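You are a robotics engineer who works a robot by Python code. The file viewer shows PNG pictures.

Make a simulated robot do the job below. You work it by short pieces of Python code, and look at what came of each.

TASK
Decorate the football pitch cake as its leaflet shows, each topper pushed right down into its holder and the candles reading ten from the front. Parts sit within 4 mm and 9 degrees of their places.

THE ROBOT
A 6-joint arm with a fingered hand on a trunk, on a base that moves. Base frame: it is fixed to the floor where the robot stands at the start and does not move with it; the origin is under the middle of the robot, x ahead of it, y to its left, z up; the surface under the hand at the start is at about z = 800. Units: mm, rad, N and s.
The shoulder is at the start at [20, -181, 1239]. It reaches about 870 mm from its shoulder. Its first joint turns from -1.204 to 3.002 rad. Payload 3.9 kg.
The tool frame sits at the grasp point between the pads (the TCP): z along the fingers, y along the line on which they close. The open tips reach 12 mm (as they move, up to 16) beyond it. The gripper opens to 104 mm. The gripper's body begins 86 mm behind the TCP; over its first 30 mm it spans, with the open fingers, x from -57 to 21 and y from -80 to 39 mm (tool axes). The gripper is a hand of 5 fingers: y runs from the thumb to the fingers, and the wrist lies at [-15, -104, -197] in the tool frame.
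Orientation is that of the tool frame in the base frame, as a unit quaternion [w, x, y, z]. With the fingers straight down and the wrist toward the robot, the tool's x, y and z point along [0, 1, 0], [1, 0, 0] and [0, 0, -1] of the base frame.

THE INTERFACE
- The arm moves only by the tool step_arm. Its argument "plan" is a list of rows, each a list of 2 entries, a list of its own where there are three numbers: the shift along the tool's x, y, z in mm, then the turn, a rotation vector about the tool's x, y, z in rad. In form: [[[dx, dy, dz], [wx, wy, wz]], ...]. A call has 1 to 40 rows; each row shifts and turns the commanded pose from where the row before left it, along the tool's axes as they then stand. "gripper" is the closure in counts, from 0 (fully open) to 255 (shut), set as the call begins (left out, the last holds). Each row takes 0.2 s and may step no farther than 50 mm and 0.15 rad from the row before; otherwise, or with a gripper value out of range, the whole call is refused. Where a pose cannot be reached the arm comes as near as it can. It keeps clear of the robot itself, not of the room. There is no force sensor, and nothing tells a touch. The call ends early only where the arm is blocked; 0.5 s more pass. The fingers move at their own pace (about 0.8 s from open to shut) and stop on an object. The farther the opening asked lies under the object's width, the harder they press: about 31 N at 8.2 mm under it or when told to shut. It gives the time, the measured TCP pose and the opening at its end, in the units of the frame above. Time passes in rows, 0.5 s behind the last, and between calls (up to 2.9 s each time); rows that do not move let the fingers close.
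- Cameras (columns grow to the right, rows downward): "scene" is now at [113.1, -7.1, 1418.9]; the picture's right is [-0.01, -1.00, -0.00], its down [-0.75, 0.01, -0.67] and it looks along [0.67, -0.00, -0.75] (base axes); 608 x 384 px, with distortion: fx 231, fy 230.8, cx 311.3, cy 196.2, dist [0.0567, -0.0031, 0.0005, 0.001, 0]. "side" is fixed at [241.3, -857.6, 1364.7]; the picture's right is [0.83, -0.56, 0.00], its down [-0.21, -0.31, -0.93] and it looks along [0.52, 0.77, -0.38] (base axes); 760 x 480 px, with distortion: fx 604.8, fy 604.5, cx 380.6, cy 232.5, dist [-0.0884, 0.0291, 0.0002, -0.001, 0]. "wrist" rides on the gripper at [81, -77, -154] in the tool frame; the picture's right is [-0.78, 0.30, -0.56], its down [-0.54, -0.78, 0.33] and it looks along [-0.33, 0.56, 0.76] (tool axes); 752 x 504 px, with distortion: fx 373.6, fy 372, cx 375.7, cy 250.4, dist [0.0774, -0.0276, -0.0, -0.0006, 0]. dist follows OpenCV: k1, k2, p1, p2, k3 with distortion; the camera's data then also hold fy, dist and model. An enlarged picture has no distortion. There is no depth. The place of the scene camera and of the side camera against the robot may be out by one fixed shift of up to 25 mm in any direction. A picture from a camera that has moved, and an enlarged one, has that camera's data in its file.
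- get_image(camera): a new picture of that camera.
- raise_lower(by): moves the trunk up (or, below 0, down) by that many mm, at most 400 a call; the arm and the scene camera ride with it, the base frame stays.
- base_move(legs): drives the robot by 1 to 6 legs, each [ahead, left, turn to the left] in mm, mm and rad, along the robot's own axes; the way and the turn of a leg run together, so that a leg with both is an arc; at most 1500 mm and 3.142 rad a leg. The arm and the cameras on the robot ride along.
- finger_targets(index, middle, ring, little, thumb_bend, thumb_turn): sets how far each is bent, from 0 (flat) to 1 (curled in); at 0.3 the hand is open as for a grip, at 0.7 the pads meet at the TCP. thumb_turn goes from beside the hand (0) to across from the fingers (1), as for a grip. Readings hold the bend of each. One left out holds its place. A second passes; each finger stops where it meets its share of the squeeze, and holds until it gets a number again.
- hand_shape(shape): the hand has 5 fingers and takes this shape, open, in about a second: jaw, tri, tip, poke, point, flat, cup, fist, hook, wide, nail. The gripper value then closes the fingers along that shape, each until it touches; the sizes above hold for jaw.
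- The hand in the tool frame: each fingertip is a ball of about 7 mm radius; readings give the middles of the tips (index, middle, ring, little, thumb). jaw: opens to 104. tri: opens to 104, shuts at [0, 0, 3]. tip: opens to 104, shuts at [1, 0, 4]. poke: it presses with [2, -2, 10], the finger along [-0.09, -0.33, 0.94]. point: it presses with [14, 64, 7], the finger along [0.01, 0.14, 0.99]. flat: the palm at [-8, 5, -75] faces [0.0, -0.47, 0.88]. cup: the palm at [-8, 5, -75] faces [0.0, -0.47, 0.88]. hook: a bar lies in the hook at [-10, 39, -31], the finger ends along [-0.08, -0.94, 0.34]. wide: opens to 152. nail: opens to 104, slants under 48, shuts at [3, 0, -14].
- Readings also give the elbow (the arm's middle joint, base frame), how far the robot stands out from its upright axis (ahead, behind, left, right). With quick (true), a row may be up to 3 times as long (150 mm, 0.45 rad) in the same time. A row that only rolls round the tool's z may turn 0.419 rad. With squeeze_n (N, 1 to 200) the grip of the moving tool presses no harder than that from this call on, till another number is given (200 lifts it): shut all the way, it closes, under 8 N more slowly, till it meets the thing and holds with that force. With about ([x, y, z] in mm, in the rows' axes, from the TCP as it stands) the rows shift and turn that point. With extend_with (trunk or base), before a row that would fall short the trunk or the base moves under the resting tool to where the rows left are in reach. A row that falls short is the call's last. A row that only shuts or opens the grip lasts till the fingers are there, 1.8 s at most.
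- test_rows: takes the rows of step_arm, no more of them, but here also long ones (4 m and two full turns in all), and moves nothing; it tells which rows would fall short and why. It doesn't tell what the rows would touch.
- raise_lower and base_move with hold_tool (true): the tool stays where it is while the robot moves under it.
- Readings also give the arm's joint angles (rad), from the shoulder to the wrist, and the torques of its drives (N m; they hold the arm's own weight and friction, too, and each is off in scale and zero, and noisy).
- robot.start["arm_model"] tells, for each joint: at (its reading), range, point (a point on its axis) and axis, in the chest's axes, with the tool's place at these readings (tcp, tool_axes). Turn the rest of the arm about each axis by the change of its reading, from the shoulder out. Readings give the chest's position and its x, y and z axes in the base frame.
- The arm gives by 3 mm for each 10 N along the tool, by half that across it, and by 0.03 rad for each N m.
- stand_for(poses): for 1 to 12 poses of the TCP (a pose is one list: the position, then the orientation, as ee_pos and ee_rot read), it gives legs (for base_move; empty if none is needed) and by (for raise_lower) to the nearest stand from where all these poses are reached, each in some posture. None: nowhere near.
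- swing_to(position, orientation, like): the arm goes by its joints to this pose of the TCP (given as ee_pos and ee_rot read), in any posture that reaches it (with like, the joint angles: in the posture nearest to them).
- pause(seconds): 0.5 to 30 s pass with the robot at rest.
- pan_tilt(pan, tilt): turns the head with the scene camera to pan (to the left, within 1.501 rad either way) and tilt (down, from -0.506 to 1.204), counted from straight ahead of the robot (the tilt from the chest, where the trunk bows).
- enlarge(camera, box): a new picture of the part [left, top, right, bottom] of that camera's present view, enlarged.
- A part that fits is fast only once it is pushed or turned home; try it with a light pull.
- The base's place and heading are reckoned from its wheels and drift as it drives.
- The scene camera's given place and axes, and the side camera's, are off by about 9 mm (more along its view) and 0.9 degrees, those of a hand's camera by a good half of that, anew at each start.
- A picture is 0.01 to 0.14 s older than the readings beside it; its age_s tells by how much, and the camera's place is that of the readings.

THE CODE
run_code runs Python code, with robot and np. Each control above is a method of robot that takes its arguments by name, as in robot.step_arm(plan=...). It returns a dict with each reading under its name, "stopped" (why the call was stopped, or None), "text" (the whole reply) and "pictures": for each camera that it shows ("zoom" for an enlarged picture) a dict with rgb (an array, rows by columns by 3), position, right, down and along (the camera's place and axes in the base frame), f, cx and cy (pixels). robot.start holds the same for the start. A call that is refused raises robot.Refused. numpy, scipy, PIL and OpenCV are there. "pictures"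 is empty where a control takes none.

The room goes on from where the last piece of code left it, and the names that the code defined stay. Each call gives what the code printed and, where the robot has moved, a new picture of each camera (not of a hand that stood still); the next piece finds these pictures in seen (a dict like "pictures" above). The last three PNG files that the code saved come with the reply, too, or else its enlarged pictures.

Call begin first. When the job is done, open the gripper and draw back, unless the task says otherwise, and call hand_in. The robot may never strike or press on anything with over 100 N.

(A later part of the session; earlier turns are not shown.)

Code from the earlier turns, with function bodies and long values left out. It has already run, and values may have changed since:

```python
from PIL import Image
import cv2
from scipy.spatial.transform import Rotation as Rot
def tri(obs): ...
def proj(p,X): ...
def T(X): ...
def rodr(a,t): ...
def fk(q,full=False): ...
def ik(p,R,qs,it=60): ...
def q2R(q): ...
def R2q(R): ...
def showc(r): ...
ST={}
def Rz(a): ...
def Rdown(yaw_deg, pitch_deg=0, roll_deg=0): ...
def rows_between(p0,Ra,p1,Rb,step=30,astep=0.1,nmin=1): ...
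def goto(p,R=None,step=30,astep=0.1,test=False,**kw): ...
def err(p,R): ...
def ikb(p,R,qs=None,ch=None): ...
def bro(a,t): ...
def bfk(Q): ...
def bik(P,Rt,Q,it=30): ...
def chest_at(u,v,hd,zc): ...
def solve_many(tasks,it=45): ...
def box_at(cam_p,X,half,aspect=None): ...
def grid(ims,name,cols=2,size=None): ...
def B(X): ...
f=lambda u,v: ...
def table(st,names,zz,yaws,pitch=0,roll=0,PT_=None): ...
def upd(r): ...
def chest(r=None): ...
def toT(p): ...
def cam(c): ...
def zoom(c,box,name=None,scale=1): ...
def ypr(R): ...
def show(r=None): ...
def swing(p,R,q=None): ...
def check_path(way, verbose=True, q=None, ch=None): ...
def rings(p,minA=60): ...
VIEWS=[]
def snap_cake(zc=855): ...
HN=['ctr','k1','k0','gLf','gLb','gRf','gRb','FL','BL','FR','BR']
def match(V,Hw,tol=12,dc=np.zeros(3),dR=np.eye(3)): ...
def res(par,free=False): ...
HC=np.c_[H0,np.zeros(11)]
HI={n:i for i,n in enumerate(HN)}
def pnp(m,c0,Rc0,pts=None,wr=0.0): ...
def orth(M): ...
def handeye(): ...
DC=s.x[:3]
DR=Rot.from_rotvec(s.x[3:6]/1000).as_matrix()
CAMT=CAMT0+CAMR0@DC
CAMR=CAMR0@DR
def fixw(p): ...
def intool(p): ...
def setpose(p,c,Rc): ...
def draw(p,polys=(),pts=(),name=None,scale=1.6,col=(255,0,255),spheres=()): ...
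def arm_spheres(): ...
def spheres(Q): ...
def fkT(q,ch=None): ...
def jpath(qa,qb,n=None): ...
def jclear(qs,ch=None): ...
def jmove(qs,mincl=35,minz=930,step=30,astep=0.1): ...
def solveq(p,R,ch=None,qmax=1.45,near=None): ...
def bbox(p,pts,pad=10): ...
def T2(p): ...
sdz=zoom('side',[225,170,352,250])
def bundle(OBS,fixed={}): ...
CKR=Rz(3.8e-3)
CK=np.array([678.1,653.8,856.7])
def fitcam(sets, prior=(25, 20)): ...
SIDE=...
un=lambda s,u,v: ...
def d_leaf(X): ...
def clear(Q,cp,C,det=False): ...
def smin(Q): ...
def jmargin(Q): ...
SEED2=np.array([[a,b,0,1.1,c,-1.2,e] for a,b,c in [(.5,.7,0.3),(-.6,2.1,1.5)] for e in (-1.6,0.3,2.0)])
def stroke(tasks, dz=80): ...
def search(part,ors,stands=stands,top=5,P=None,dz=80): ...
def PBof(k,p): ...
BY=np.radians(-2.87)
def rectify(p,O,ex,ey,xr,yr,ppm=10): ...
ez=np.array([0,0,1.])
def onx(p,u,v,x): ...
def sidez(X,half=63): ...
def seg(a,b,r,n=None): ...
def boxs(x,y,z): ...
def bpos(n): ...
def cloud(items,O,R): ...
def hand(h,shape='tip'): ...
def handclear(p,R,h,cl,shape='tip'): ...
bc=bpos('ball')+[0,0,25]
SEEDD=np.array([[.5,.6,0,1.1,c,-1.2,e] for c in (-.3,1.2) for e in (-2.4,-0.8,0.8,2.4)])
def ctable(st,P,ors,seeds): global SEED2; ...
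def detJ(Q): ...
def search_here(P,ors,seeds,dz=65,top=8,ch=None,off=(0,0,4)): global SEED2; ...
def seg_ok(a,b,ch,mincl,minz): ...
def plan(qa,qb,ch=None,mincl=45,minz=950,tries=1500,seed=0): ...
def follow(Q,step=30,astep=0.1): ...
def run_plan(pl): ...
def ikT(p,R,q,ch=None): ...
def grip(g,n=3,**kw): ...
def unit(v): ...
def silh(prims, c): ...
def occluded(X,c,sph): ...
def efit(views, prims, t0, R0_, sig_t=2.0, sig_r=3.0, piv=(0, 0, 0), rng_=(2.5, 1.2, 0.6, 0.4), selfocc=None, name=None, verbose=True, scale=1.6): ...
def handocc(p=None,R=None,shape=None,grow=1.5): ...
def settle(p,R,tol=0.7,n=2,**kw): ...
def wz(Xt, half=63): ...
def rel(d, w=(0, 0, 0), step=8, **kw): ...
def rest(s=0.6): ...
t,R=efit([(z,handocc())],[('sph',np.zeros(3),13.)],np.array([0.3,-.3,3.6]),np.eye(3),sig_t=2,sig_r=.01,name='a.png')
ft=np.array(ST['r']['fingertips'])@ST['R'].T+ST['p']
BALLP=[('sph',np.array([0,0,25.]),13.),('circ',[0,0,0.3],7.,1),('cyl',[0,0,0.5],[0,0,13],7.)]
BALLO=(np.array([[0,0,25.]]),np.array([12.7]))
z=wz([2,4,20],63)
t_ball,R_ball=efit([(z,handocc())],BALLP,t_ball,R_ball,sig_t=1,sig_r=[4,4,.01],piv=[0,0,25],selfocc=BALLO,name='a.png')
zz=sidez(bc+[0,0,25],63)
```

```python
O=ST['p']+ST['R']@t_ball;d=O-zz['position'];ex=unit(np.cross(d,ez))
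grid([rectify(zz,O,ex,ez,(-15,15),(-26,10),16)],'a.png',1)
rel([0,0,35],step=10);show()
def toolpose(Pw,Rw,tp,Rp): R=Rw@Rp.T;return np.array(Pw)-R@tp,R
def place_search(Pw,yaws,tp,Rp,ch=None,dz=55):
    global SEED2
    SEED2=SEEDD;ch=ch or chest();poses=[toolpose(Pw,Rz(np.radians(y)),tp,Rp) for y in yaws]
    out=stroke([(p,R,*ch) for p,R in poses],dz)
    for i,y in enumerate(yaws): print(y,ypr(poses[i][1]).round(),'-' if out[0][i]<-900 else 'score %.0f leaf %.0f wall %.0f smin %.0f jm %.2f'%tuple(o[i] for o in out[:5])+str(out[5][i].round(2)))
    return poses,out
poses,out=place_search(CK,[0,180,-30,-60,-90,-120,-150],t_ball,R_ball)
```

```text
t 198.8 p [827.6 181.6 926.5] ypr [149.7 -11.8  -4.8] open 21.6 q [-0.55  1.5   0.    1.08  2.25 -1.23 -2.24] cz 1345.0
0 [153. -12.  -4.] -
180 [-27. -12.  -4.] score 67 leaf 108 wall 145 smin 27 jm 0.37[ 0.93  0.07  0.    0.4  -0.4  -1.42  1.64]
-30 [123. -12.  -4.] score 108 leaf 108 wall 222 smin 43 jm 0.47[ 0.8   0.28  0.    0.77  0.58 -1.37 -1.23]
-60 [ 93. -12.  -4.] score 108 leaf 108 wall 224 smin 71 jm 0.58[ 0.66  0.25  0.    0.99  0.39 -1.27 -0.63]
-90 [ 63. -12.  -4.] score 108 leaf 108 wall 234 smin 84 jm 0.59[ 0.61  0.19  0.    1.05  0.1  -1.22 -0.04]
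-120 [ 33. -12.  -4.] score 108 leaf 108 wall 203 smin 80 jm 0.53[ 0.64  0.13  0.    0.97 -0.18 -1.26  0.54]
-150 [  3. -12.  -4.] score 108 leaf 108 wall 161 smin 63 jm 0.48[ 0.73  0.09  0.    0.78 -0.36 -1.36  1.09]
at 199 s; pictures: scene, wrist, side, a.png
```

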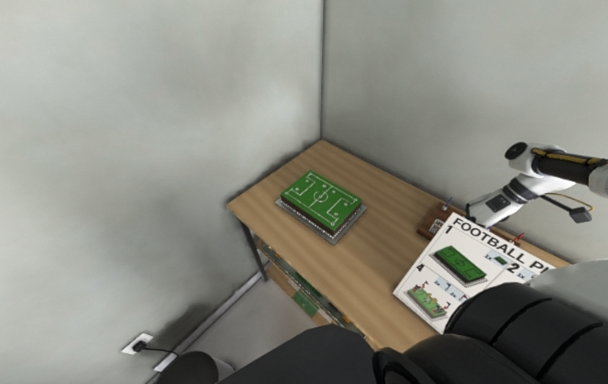

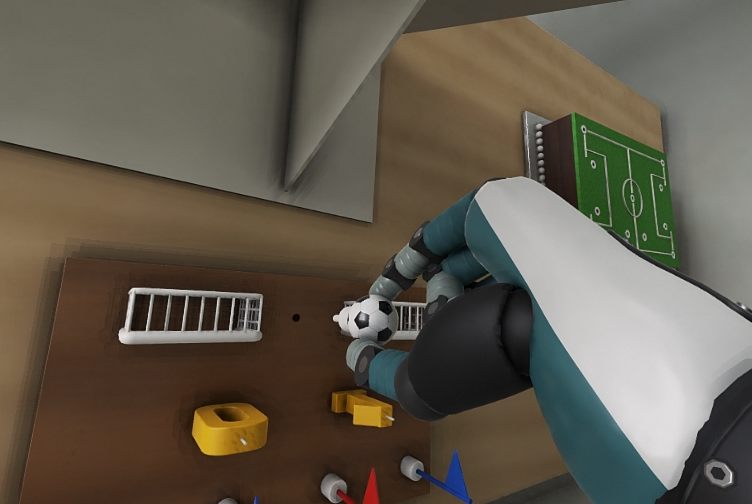

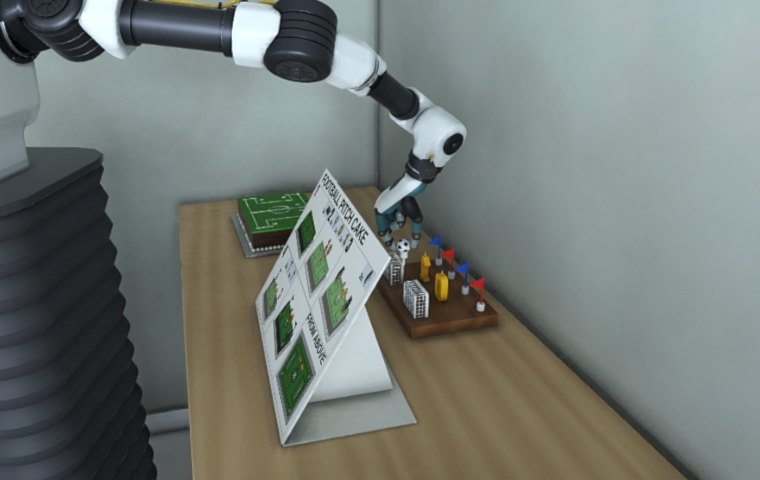

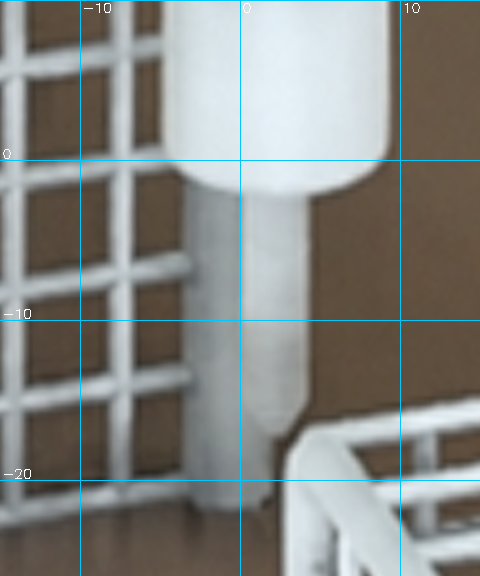

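```python
PEG=lambda x=0,y=0:[('cyl',[x,y,-1],[x,y,-15],2.)]
def showplan(pl,k=4):
    cp,C=chest();x,R,_,_=bfk(pl[2]);x=x@C.T+cp
    print('L %.2f'%pl[0],'cross',pl[3],'minclear %.0f minsm %.0f'%(clear(pl[2],cp,C).min(),smin(pl[2]).min()));
    print(' | '.join('%d %d %d (%d %d %d)'%(*a,*ypr(C@b)) for a,b in list(zip(x,R))[::k]))
pp,Rp=poses[1];qg=out[5][1];qp,e=ikT(pp+[0,0,65],Rp,qg)
way=[(ST['p']+[0,90,20],Rdown(140,-10,-5)),([820,400,985],Rdown(120,-10,-5))]
c_,e_,Qs=check_path(way);print(smin(Qs).min(),detJ(Qs).max())
pl=plan(Qs[-1],qp,minz=945);showplan(pl)
```

```text
to [828. 272. 946.] [140. -10.  -5.] minclear 86 ikerr 0.0 maxdq 0.06 [-0.11  1.3   0.    1.16  1.86 -1.37 -1.82]
  to [820. 400. 985.] [120. -10.  -5.] minclear 73 ikerr 0.0 maxdq 0.07 [ 0.26  1.07  0.    1.3   1.43 -1.44 -1.2 ]
19.599941813635017 -5.908305736806281
L 3.56 cross None minclear 57 minsm 44
822 400 982 (116 -10 -4) | 827 404 973 (103 -13 0) | 830 413 967 (89 -16 1) | 831 426 962 (76 -19 2) | 830 442 959 (62 -21 2) | 828 462 959 (48 -22 2) | 826 485 962 (34 -22 0) | 824 509 969 (20 -21 0) | 822 535 979 (7 -19 0) | 790 568 967 (-4 -19 -2) | 747 603 953 (-14 -17 -4) | 701 637 948 (-23 -14 -4)
at 199 s; pictures: none, as the robot has not moved
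```

```python
for p,R in way: goto(p,R)
show();ok=run_plan(pl);show()
CAKE=dict(p=CK.copy(),R=CKR.copy())
def see_cake(add=True,tol=10,verbose=True):
    # pose of the tool in the cake frame from the holders
    w=fixw(cam('wrist'));Hw=HC@CAKE['R'].T+CAKE['p'];uv=proj(w,Hw);Y=(Hw-w['position'])@np.c_[w['right'],w['down'],w['along']]
    todo=[i for i in range(11) if 6<uv[i,0]<746 and 6<uv[i,1]<498 and abs(Y[i,0]/Y[i,2])<1.2 and HN[i] not in FILLED and not occluded(Hw[i:i+1],w['position'],handocc(ST['p'],ST['R'],grow=-2))[0]]
    obs=[]
    while todo:
        i=todo[0];best=None
        for ox in(40,135,230):
            for oy in(35,90,145):
                l=int(np.clip(uv[i,0]-ox,0,752-270));t=int(np.clip(uv[i,1]-oy,0,504-180))
                ins=[j for j in todo if j==i or(l+22<uv[j,0]<l+248 and t+22<uv[j,1]<t+158)]
                if best is None or len(ins)>len(best[0]):best=(ins,l,t)
        ins,l,t=best;z=zoom('wrist',[l,t,l+270,t+180]);todo=[j for j in todo if j not in ins]
        for u,v,d in rings(z): obs.append(((u-z['cx'])/z['f'],(v-z['cy'])/z['f'],d/z['f']))
    raw=cam('wrist');V=dict(c=raw['position'],Rc=np.c_[raw['right'],raw['down'],raw['along']],obs=np.array(obs),tp=ST['p'].copy(),tR=ST['R'].copy(),grp=GRP)
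    V['m']=match(V,Hw,tol,DC,DR);ids=sorted(set(V['m'][:,0].astype(int))) if len(V['m']) else []
    Rw=np.c_[w['right'],w['down'],w['along']]
    if len(ids)<2: print('too few holders',ids);return None
    V['ck'],V['Rk'],e=pnp(V['m'],CAKE['R'].T@(w['position']-CAKE['p']),CAKE['R'].T@Rw,wr=0.12)
    if add and len(ids)>=5: VIEWS.append(V)
    Rt=V['Rk']@CAMR.T;pt=V['ck']-Rt@CAMT
    if verbose: print('holders',[HN[i] for i in ids],'rms %.2f'%e,'cake at',(ST['p']-CAKE['R']@pt).round(1),'drot',np.degrees(Rot.from_matrix(ST['R']@Rt.T@CAKE['R'].T).as_rotvec()).round(2))
    return pt,Rt
FILLED=set();GRP=0
rest();pt,Rt=see_cake()
BALLP2=BALLP+PEG()
z=wz([2,4,20],63)
t_ball,R_ball=efit([(z,handocc())],BALLP2,t_ball,R_ball,sig_t=1,sig_r=[4,4,.01],piv=[0,0,25],selfocc=(np.array([[0,0,25.],[0,0,0],[0,0,4]]),np.array([12.7,6.2,6.5])),name='a.png')
print('seat in cake',pt+Rt@t_ball,'tip',pt+Rt@(t_ball+R_ball@[0,0,-18]),'axis',Rt@R_ball[:,2])
```

```text
t 203.0 p [820.6 398.6 983.8] ypr [119.8 -10.3  -5.1] open 20.9 q [ 0.24  1.09  0.    1.33  1.44 -1.42 -1.18] cz 1345.6
t 213.6 p [679.9 654.6 946.6] ypr [-27.4 -12.4  -4.3] open 20.8 q [ 0.88  0.08  0.    0.72 -0.38 -1.67  1.53] cz 1344.7
holders ['ctr', 'k1', 'k0', 'gLf', 'gLb', 'FL', 'BL'] rms 0.03 cake at [678.3 653.2 856.9] drot [-0.17 -0.01 -0.02]
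efit n 85 med 0.03 in 0.86; dt [-0.09  0.09  0.23] dr [0.2 0.3 0. ] sd [0.28 0.27 0.48] [0.5 0.2 0. ]
seat in cake [ 1.765  1.946 62.034] tip [ 1.689  1.925 44.034] axis [0.004 0.001 1.   ]
at 214 s; pictures: scene, wrist, side, a.png
```

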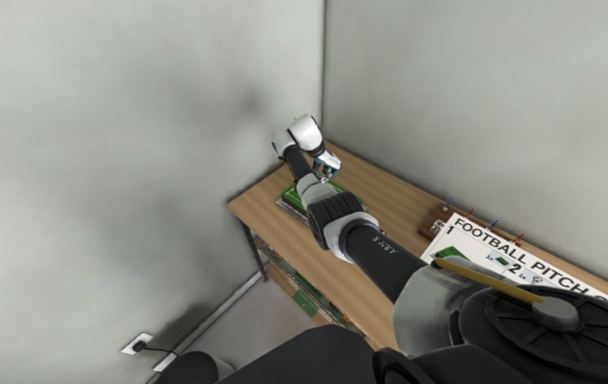

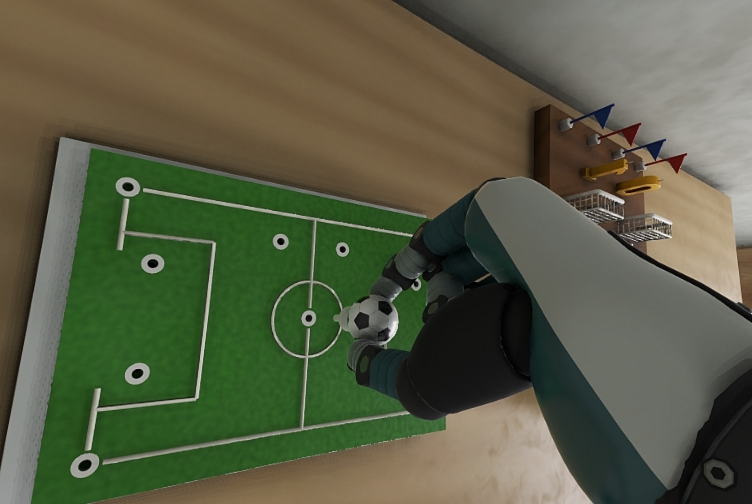

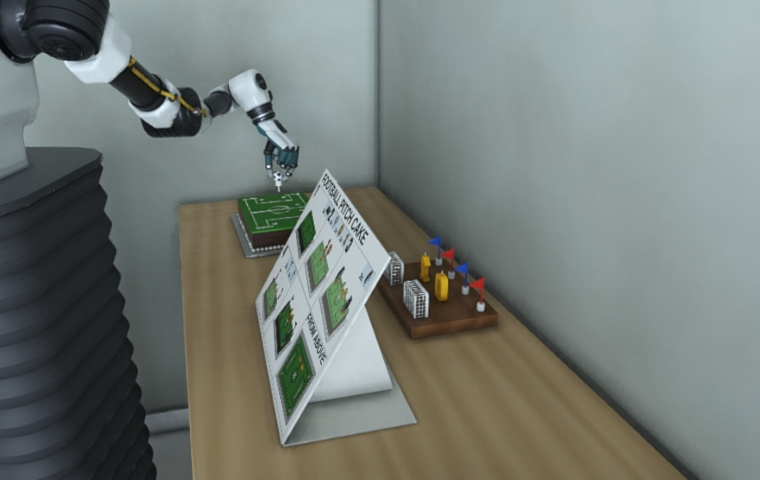

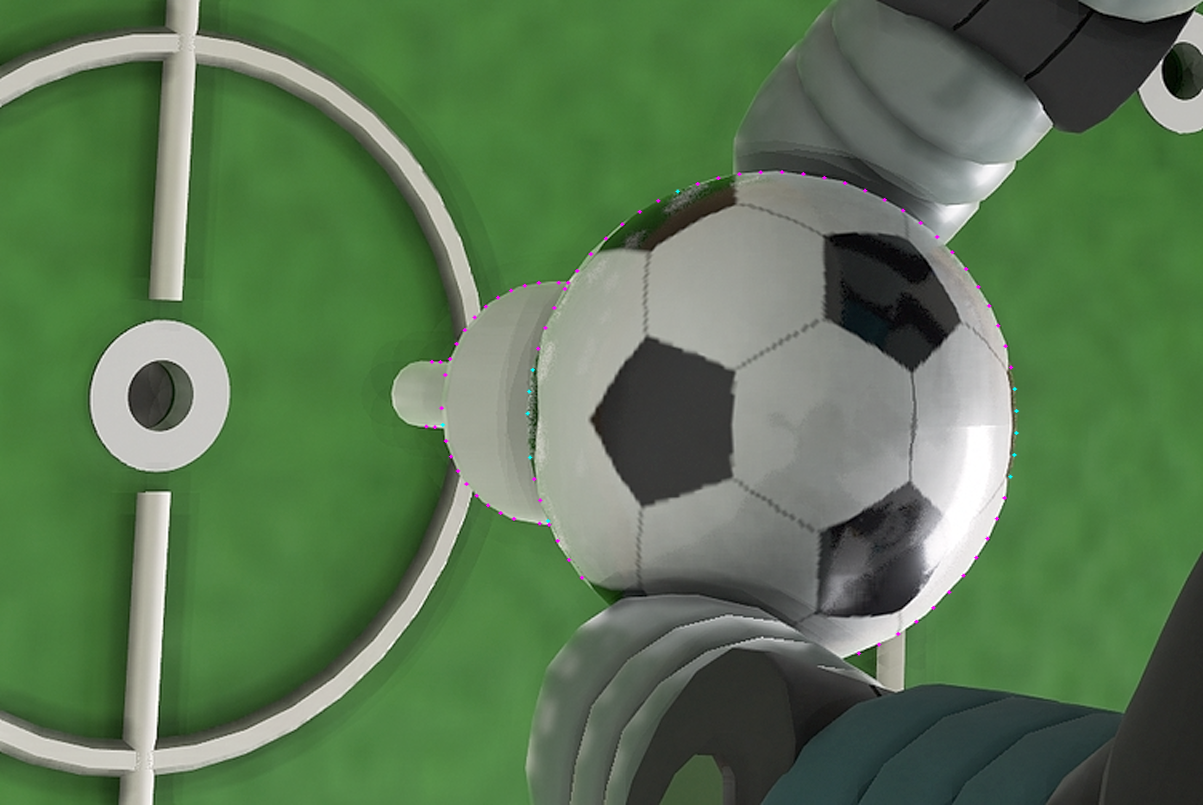

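```python
def state(tp,Rp,tgt,yaw=None,verbose=True,pose=None):
    pt,Rt=pose or see_cake(verbose=False)
    seat=pt+Rt@tp;Rw=Rt@Rp;tip=seat+Rw@[0,0,-18];tg=np.r_[tgt,0]
    yw=np.degrees(np.arctan2(Rw[1,0],Rw[0,0]))
    if verbose: print('tip',(tip-tg).round(2),'seat',(seat-tg).round(2),'tilt',np.degrees(Rw[:2,2]).round(1),'yaw %.1f'%yw)
    return pt,Rt,seat-tg,tip-tg,Rw
def servo(tp,Rp,tgt,ztip,yaw=None,n=4,tol=0.3,rot=True):
    for i in range(n+1):
        pt,Rt,seat,tip,Rw=state(tp,Rp,tgt)
        d=np.array([0,0,ztip])-tip
        yw=np.arctan2(Rw[1,0],Rw[0,0]) if yaw is None else np.radians(yaw)
        dR=Rz(yw)@Rw.T;wv=np.degrees(Rot.from_matrix(dR).as_rotvec())
        if not rot or np.linalg.norm(wv)<0.6: wv=np.zeros(3);dR=np.eye(3)
        if i==n or (np.linalg.norm(d[:2])<tol and abs(d[2])<1.0 and not wv.any()): break
        arm=pt-(tip+np.r_[tgt,0]);d=d+dR@arm-arm
        rel(CAKE['R']@d,CAKE['R']@wv,step=8);rest()
    return pt,Rt
def sidefix(X,half=63):
    return sidez(X,half)
pt,Rt=servo(t_ball,R_ball,[0,0],4.);show()
z=wz([2,4,25],63);zc=setpose(z,pt+Rt@CAMT,Rt@CAMR)
seat=pt+Rt@t_ball;ax_=Rt@R_ball[:,2]
tt=np.linspace(0,6.29,30);ring=lambda c,r_:np.c_[c[0]+r_*np.cos(tt),c[1]+r_*np.sin(tt),np.full(30,c[2])]
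draw(zc,polys=[ring([0,0,0],2.7),ring(seat-15*ax_,2),ring(seat-18*ax_,.9)],name='a.png')
zz=sidez(CK+[0,0,20]);draw(zz,polys=[ring(CK,2.7),np.array([CK+seat-18*ax_,CK+seat])],name='b.png')
```

```text
tip [ 1.69  1.92 44.03] seat [ 1.76  1.95 62.03] tilt [0.2 0.1] yaw 179.7
tip [-0.33  0.28  3.15] seat [-0.25  0.3  21.15] tilt [0.3 0.1] yaw 179.7
tip [-0.36 -0.3   4.01] seat [-0.29 -0.26 22.01] tilt [0.2 0.1] yaw 179.7
tip [0.39 0.   4.05] seat [ 0.45  0.03 22.05] tilt [0.2 0.1] yaw 179.7
tip [ 0.39 -0.08  3.95] seat [ 0.45 -0.06 21.95] tilt [0.2 0.1] yaw 179.7
t 219.7 p [678.4 653.  905.5] ypr [-27.5 -12.3  -4.4] open 20.6 q [ 0.88  0.08  0.    0.59 -0.38 -1.55  1.58] cz 1344.7
at 220 s; pictures: scene, wrist, side, a.png, b.png
```

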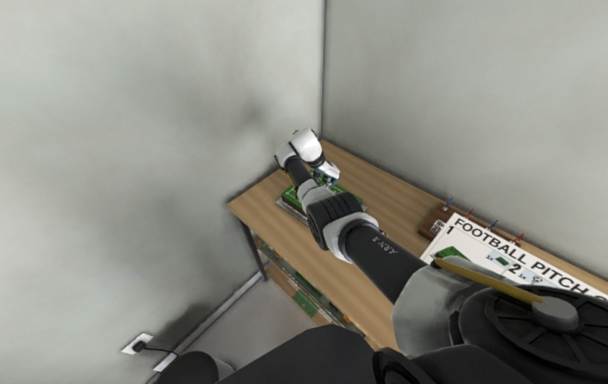

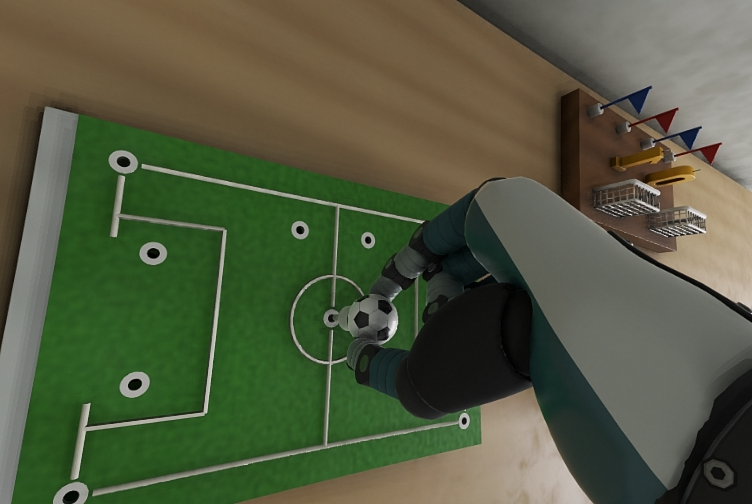

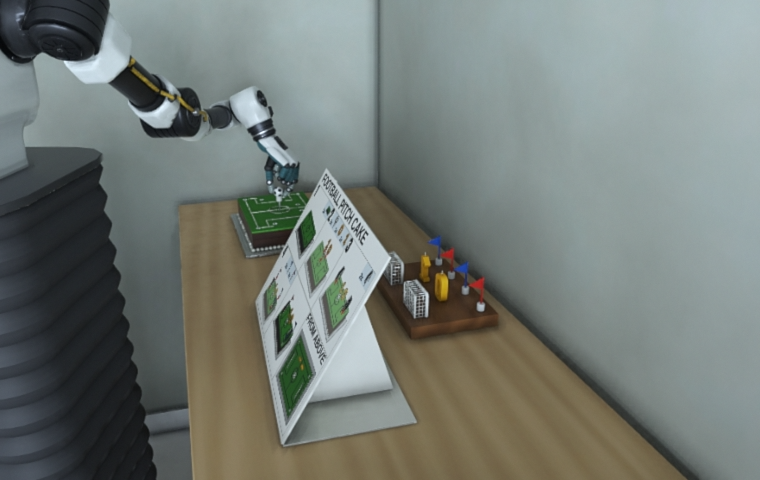

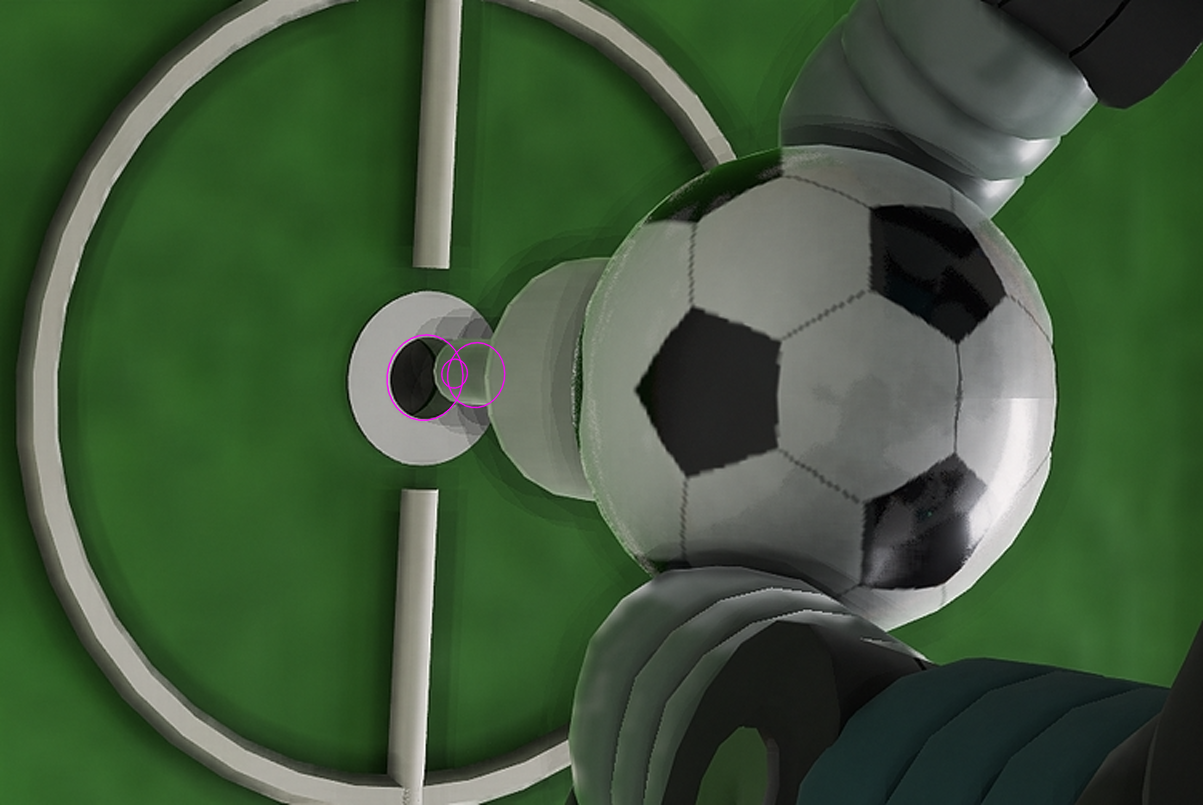

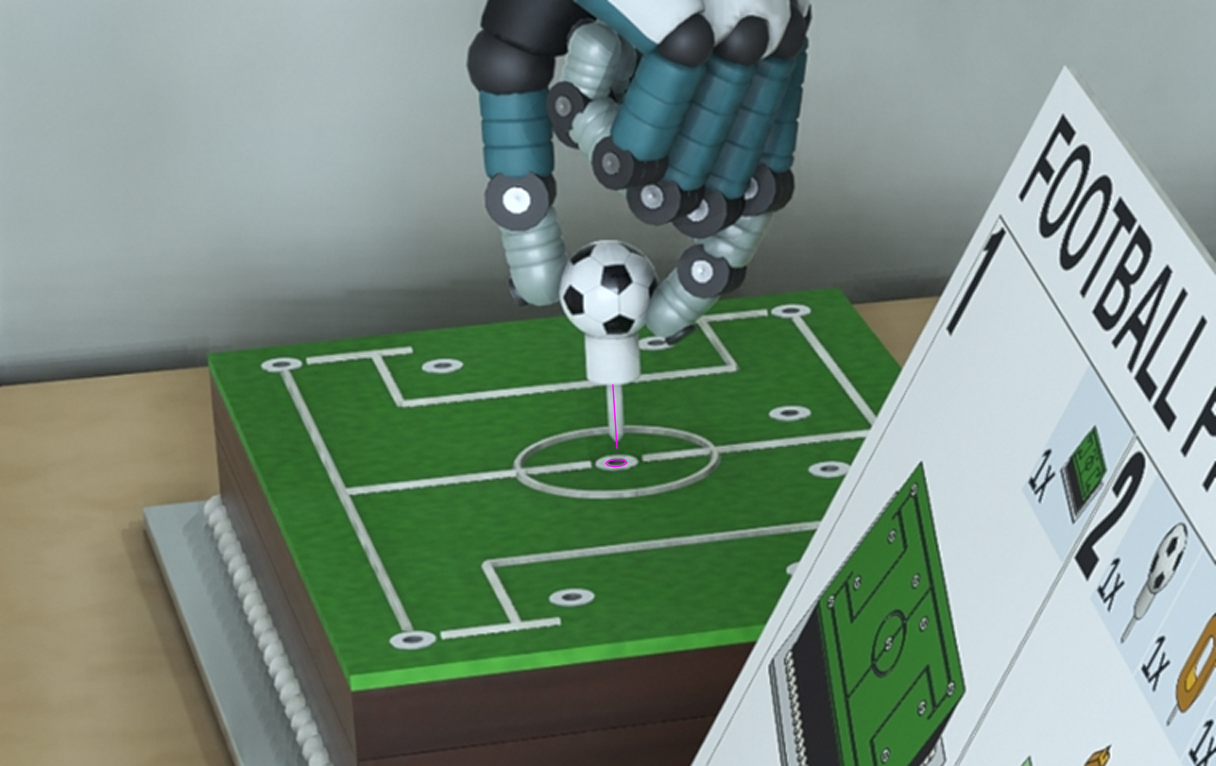

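```python
# side camera in the cake frame, refitted on the holders
SIDEK=fitcam([(setpose(sdz,CKR.T@(SIDE[0]-CK),CKR.T@SIDE[1]),1.6,dict(FL=(192,284),gLf=(352,285),gLb=(564,262),BL=(698,230),k1=(696,331),ctr=(524,380),k0=(736,387),gRf=(480,515),FR=(322,558)),{n:HC[i] for n,i in HI.items()})],prior=(2,2))
def sidek(Xk,half=63):
    p=setpose(cam('side'),*SIDEK);return setpose(zoom('side',box_at(p,Xk,half)),*SIDEK)
def crop(p,X,half,k=3):
    uv=proj(p,X)[0];H,W=p['rgb'].shape[:2];l=int(np.clip(uv[0]-half,0,W-2*half));t=int(np.clip(uv[1]-half,0,H-2*half));q=dict(p)
    q['rgb']=cv2.resize(p['rgb'][t:t+2*half,l:l+2*half],None,fx=k,fy=k,interpolation=cv2.INTER_CUBIC);q['f']=p['f']*k;q['cx']=(p['cx']-l+.5)*k-.5;q['cy']=(p['cy']-t+.5)*k-.5;return q
zk=crop(sidek([0,0,25]),[0,0,30],80,3)
for rb in (13.0,):
    BP=[('sph',np.array([0,0,25.]),rb),('circ',[0,0,0.2],7.,1),('cyl',[0,0,0.5],[0,0,13],7.)]+PEG()
    tk,Rk=efit([(zc,handocc(pt,Rt)),(zk,handocc(pt,Rt))],BP,pt+Rt@t_ball,Rt@R_ball,sig_t=3,sig_r=[4,4,.01],piv=[0,0,25],selfocc=(np.array([[0,0,25.],[0,0,0.5],[0,0,4]]),np.array([12.7,5,6.5])),name='a.png',scale=1.3)
    print('seat',tk,'tip',tk+Rk@[0,0,-18],'ball in tool',Rt.T@(tk+Rk@[0,0,25]-pt))
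```

```text
fit [ 0.3  1.1  0.5 -0.6 -0.4  0.2] rms 0.35
efit n 86 med 0.09 in 0.84; efit n 102 med 0.08 in 0.74; dt [0.52 0.84 0.99] dr [ 0.4 -0.3 -0. ] sd [0.07 0.09 0.08] [0.4 0.2 0. ]
seat [ 0.831  0.621 22.94 ] tip [0.669 0.48  4.941] ball in tool [1.585 0.438 1.508]
at 220 s; pictures: a.png
```

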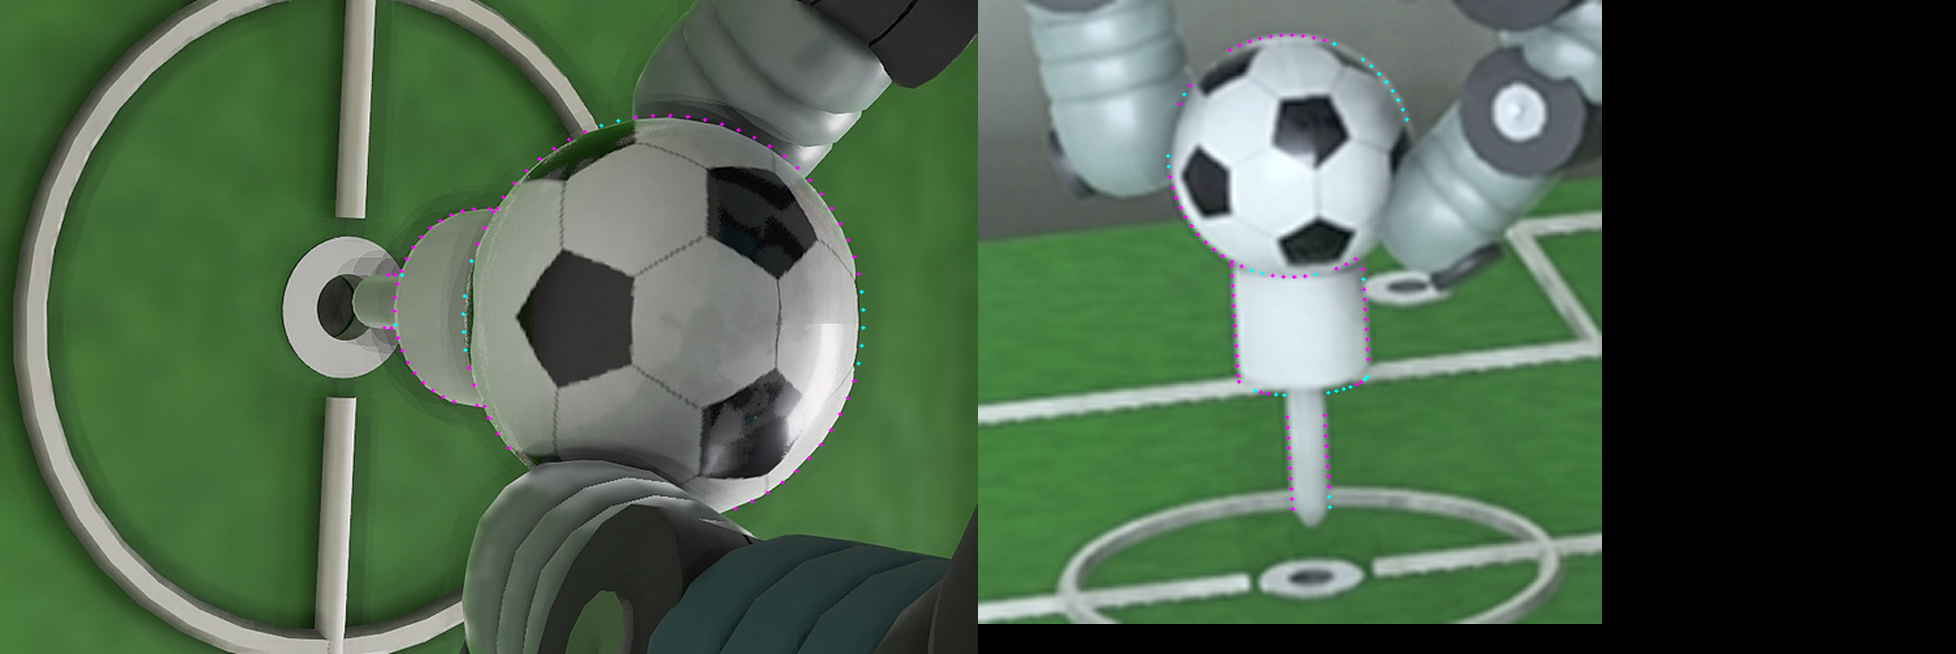

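```python
t_ball=Rt.T@(tk+[-.1,.3,0.2]-pt);R_ball=Rt.T@Rk
def inhand(prims,tp,Rp,piv,selfocc=None,name=None,ctr=None,half=63,sig_t=0.7,sig_r=(4,4,.01),**kw):
    z=wz(tp+Rp@np.array([0,0,10.]) if ctr is None else ctr,half)
    return efit([(z,handocc())],prims,tp,Rp,sig_t=sig_t,sig_r=sig_r,piv=piv,selfocc=selfocc,name=name,**kw)
pt,Rt,seat,tip,Rw=state(t_ball,R_ball,[0,0])
rel([-tip[0],-tip[1],-4],step=2);rest();pt,Rt,seat,tip,Rw=state(t_ball,R_ball,[0,0])
rel([-tip[0]*.7,-tip[1]*.7,-8],step=1.5);rest();pt,Rt,seat,tip,Rw=state(t_ball,R_ball,[0,0]);show()
t2,R2=inhand(BALLP,t_ball,R_ball,[0,0,25],BALLO,'a.png');state(t2,R2,[0,0],pose=(pt,Rt))
Image.fromarray(crop(sidek([0,0,25]),[0,0,20],100,4)['rgb']).save('b.png')
```

```text
tip [0.57 0.78 5.14] seat [ 0.73  0.92 23.14] tilt [0.5 0.5] yaw 179.7
tip [-0.23  0.53  1.08] seat [-0.06  0.67 19.08] tilt [0.5 0.4] yaw 179.7
tip [ 0.52 -0.17 -6.2 ] seat [ 0.69 -0.05 11.8 ] tilt [0.6 0.4] yaw 179.7
t 223.5 p [679.2 652.1 895. ] ypr [-27.5 -12.3  -4.4] open 20.6 q [ 0.88  0.08  0.    0.55 -0.38 -1.51  1.6 ] cz 1344.7
efit n 82 med 0.03 in 0.84; dt [-0.37  0.3   0.46] dr [-0.2  0.1  0. ] sd [0.24 0.25 0.42] [0.4 0.3 0. ]
tip [ 0.58 -0.45 -6.69] seat [ 0.73 -0.4  11.31] tilt [0.5 0.2] yaw 179.7
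at 224 s; pictures: scene, wrist, side, a.png, b.png
```

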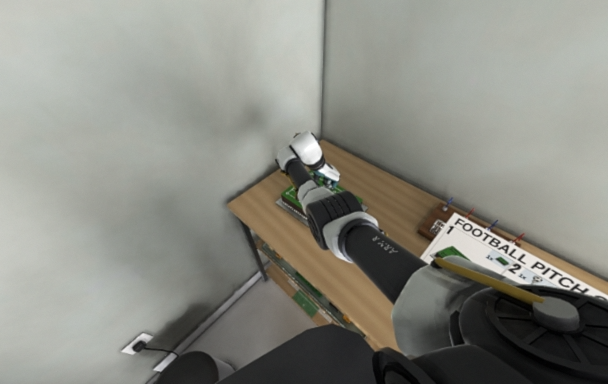

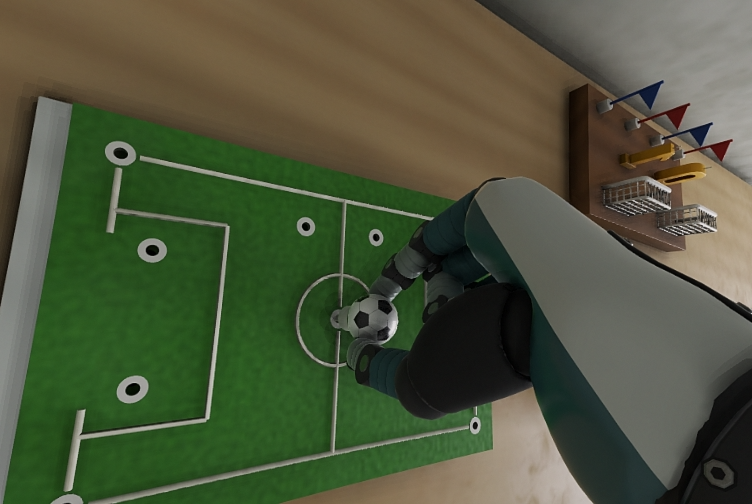

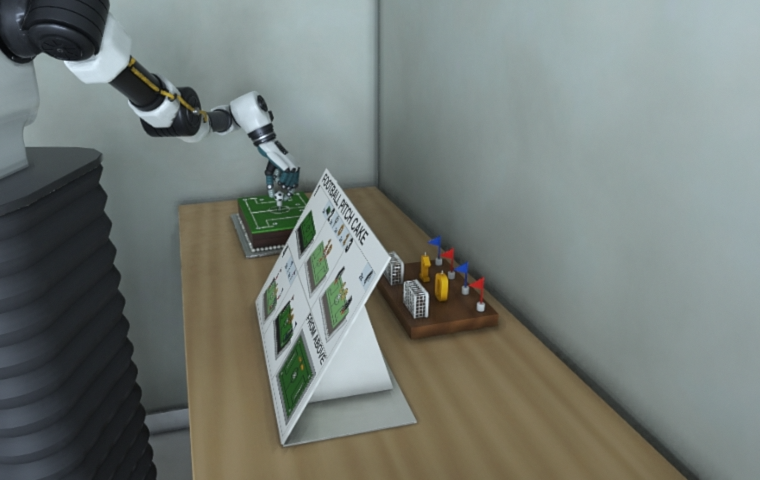

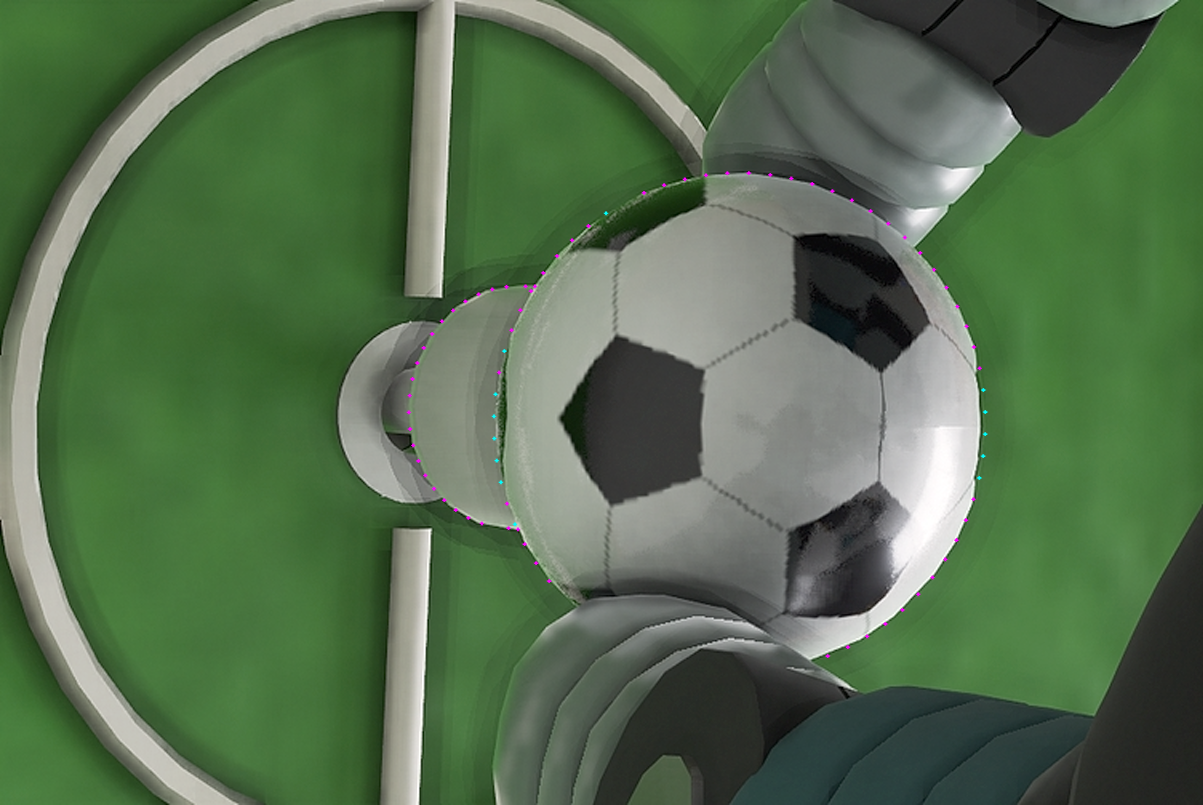

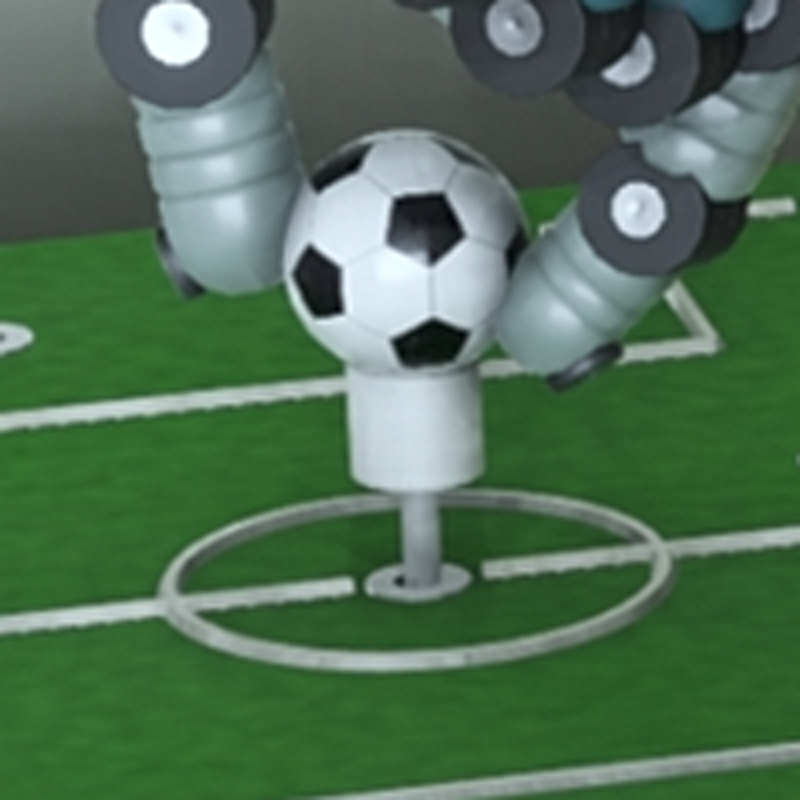

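```python
def chk(prims,tp,Rp,piv,tgt,selfocc=None,name=None,**kw):
    pose=see_cake(verbose=False);print('  hand:',end=' ');state(tp,Rp,tgt,pose=pose)
    t2,R2=inhand(prims,tp,Rp,piv,selfocc,name,verbose=False,**kw);print('  part:',end=' ');s=state(t2,R2,tgt,pose=pose);print('  tips',ST['r']['fingertips'][0],ST['r']['fingertips'][4],'tq',ST['r']['joint torques']);return s
for d in ([-.5,0,-6],[0,0,-3],[0,0,-2],[0,0,-2]):
    rel(d,step=1.5);rest();s=chk(BALLP,t_ball,R_ball,[0,0,25],[0,0],BALLO)
    if s[2][2]<-0.5: break
Image.fromarray(crop(sidek([0,0,25]),[0,0,20],100,4)['rgb']).save('b.png')
```

```text
hand: tip [ -0.16   0.22 -12.09] seat [0.01 0.34 5.9 ] tilt [0.5 0.4] yaw 179.7
  part: tip [ -0.08  -0.08 -12.6 ] seat [ 0.05 -0.02  5.4 ] tilt [0.4 0.2] yaw 179.7
  tips [1.6, 17.0, 4.3] [-0.1, -17.7, 2.5] tq [18.05, 1.7, 0.07, 6.77, -1.21, -0.01, 0.03]
  hand: tip [ -0.91   0.2  -15.45] seat [-0.74  0.34  2.55] tilt [0.5 0.5] yaw 179.7
  part: tip [ -0.82  -0.24 -15.92] seat [-0.69 -0.12  2.08] tilt [0.4 0.4] yaw 179.7
  tips [-0.7, 17.7, 4.2] [-0.1, -17.7, 2.5] tq [18.13, 1.05, 0.1, 6.55, -1.23, -0.02, -0.02]
  hand: tip [ -0.42  -0.2  -16.63] seat [-0.23 -0.06  1.36] tilt [0.6 0.5] yaw 179.6
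  part: tip [ -0.38  -0.97 -17.06] seat [-0.22 -0.75  0.93] tilt [0.5 0.7] yaw 179.6
  tips [-0.7, 17.7, 4.2] [-0.1, -17.7, 2.5] tq [18.12, 1.23, -0.2, 6.57, -1.23, 0.0, -0.02]
  hand: tip [ -0.67  -0.56 -18.54] seat [-0.48 -0.41 -0.54] tilt [0.6 0.4] yaw 179.7
  part: tip [ -0.6   -1.35 -18.93] seat [-0.45 -1.11 -0.93] tilt [0.5 0.8] yaw 179.7
  tips [-0.7, 17.7, 4.2] [-0.1, -17.7, 2.5] tq [17.97, 1.7, -0.37, 6.39, -1.27, -0.02, -0.11]
at 230 s; pictures: scene, wrist, side, b.png
```

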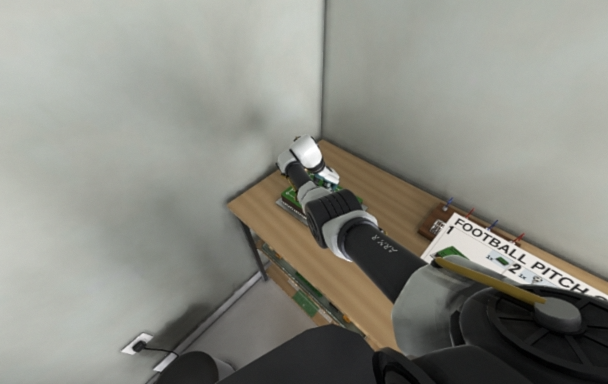

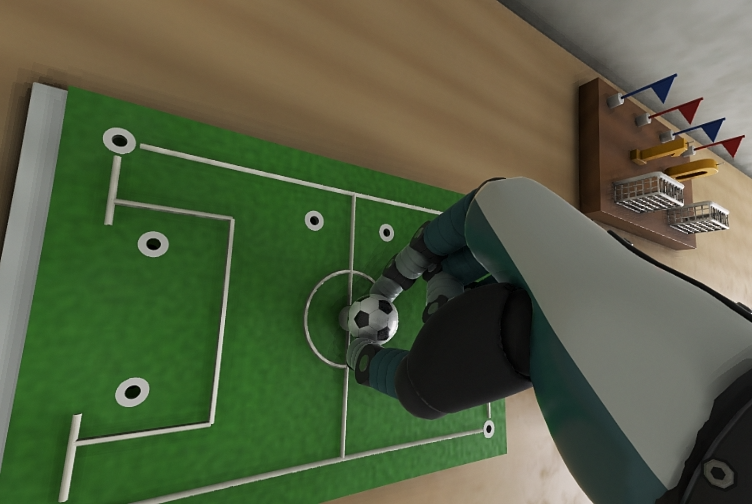

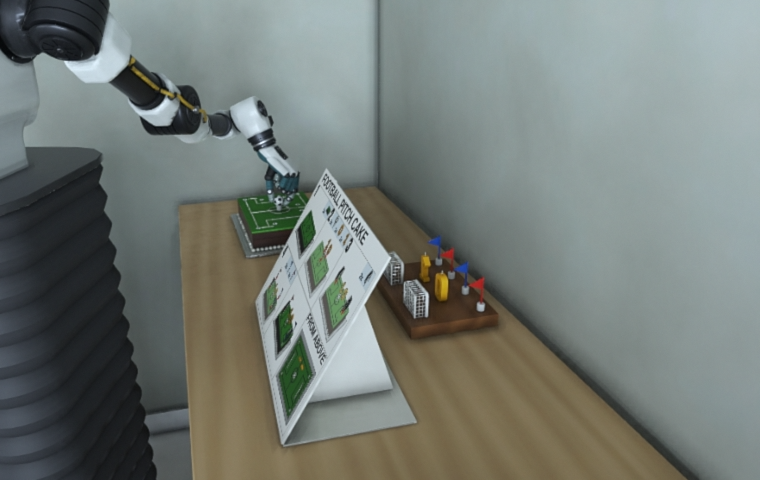

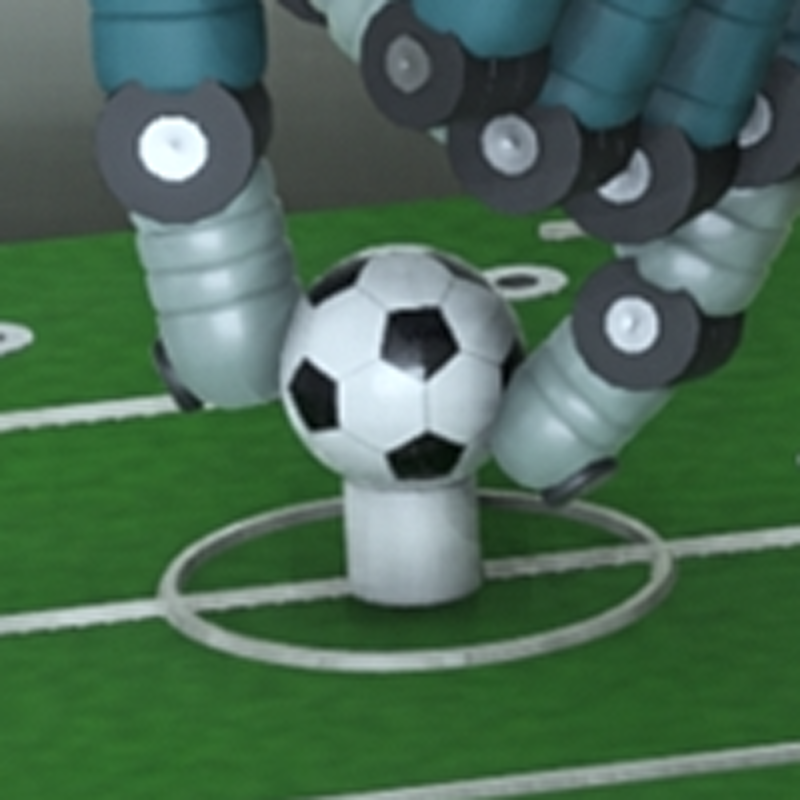

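```python
for d in ([0.2,0.3,-1.5],[0,0,-1.5]):
    rel(d,step=1.0);rest();s=chk(BALLP,t_ball,R_ball,[0,0,25],[0,0],BALLO)
Image.fromarray(crop(sidek([0,0,25]),[0,0,20],100,4)['rgb']).save('b.png')
```

```text
hand: tip [ -0.33  -0.01 -19.19] seat [-0.16  0.11 -1.19] tilt [0.5 0.4] yaw 179.7
  part: tip [ -0.18  -1.13 -19.36] seat [-0.09 -0.79 -1.36] tilt [0.3 1.1] yaw 179.7
  tips [-0.7, 17.7, 4.2] [-0.1, -17.7, 2.5] tq [16.98, 1.95, 0.14, 5.82, -1.01, 0.06, -0.11]
  hand: tip [ -0.23  -0.24 -19.28] seat [-0.06 -0.12 -1.28] tilt [0.5 0.4] yaw 179.7
  part: tip [ -0.05  -1.23 -19.44] seat [ 0.02 -1.   -1.44] tilt [0.2 0.7] yaw 179.7
  tips [-0.7, 17.7, 4.2] [-0.1, -17.7, 2.5] tq [16.54, 1.52, 0.21, 5.53, -1.02, -0.09, 0.01]
at 233 s; pictures: scene, wrist, side, b.png
```

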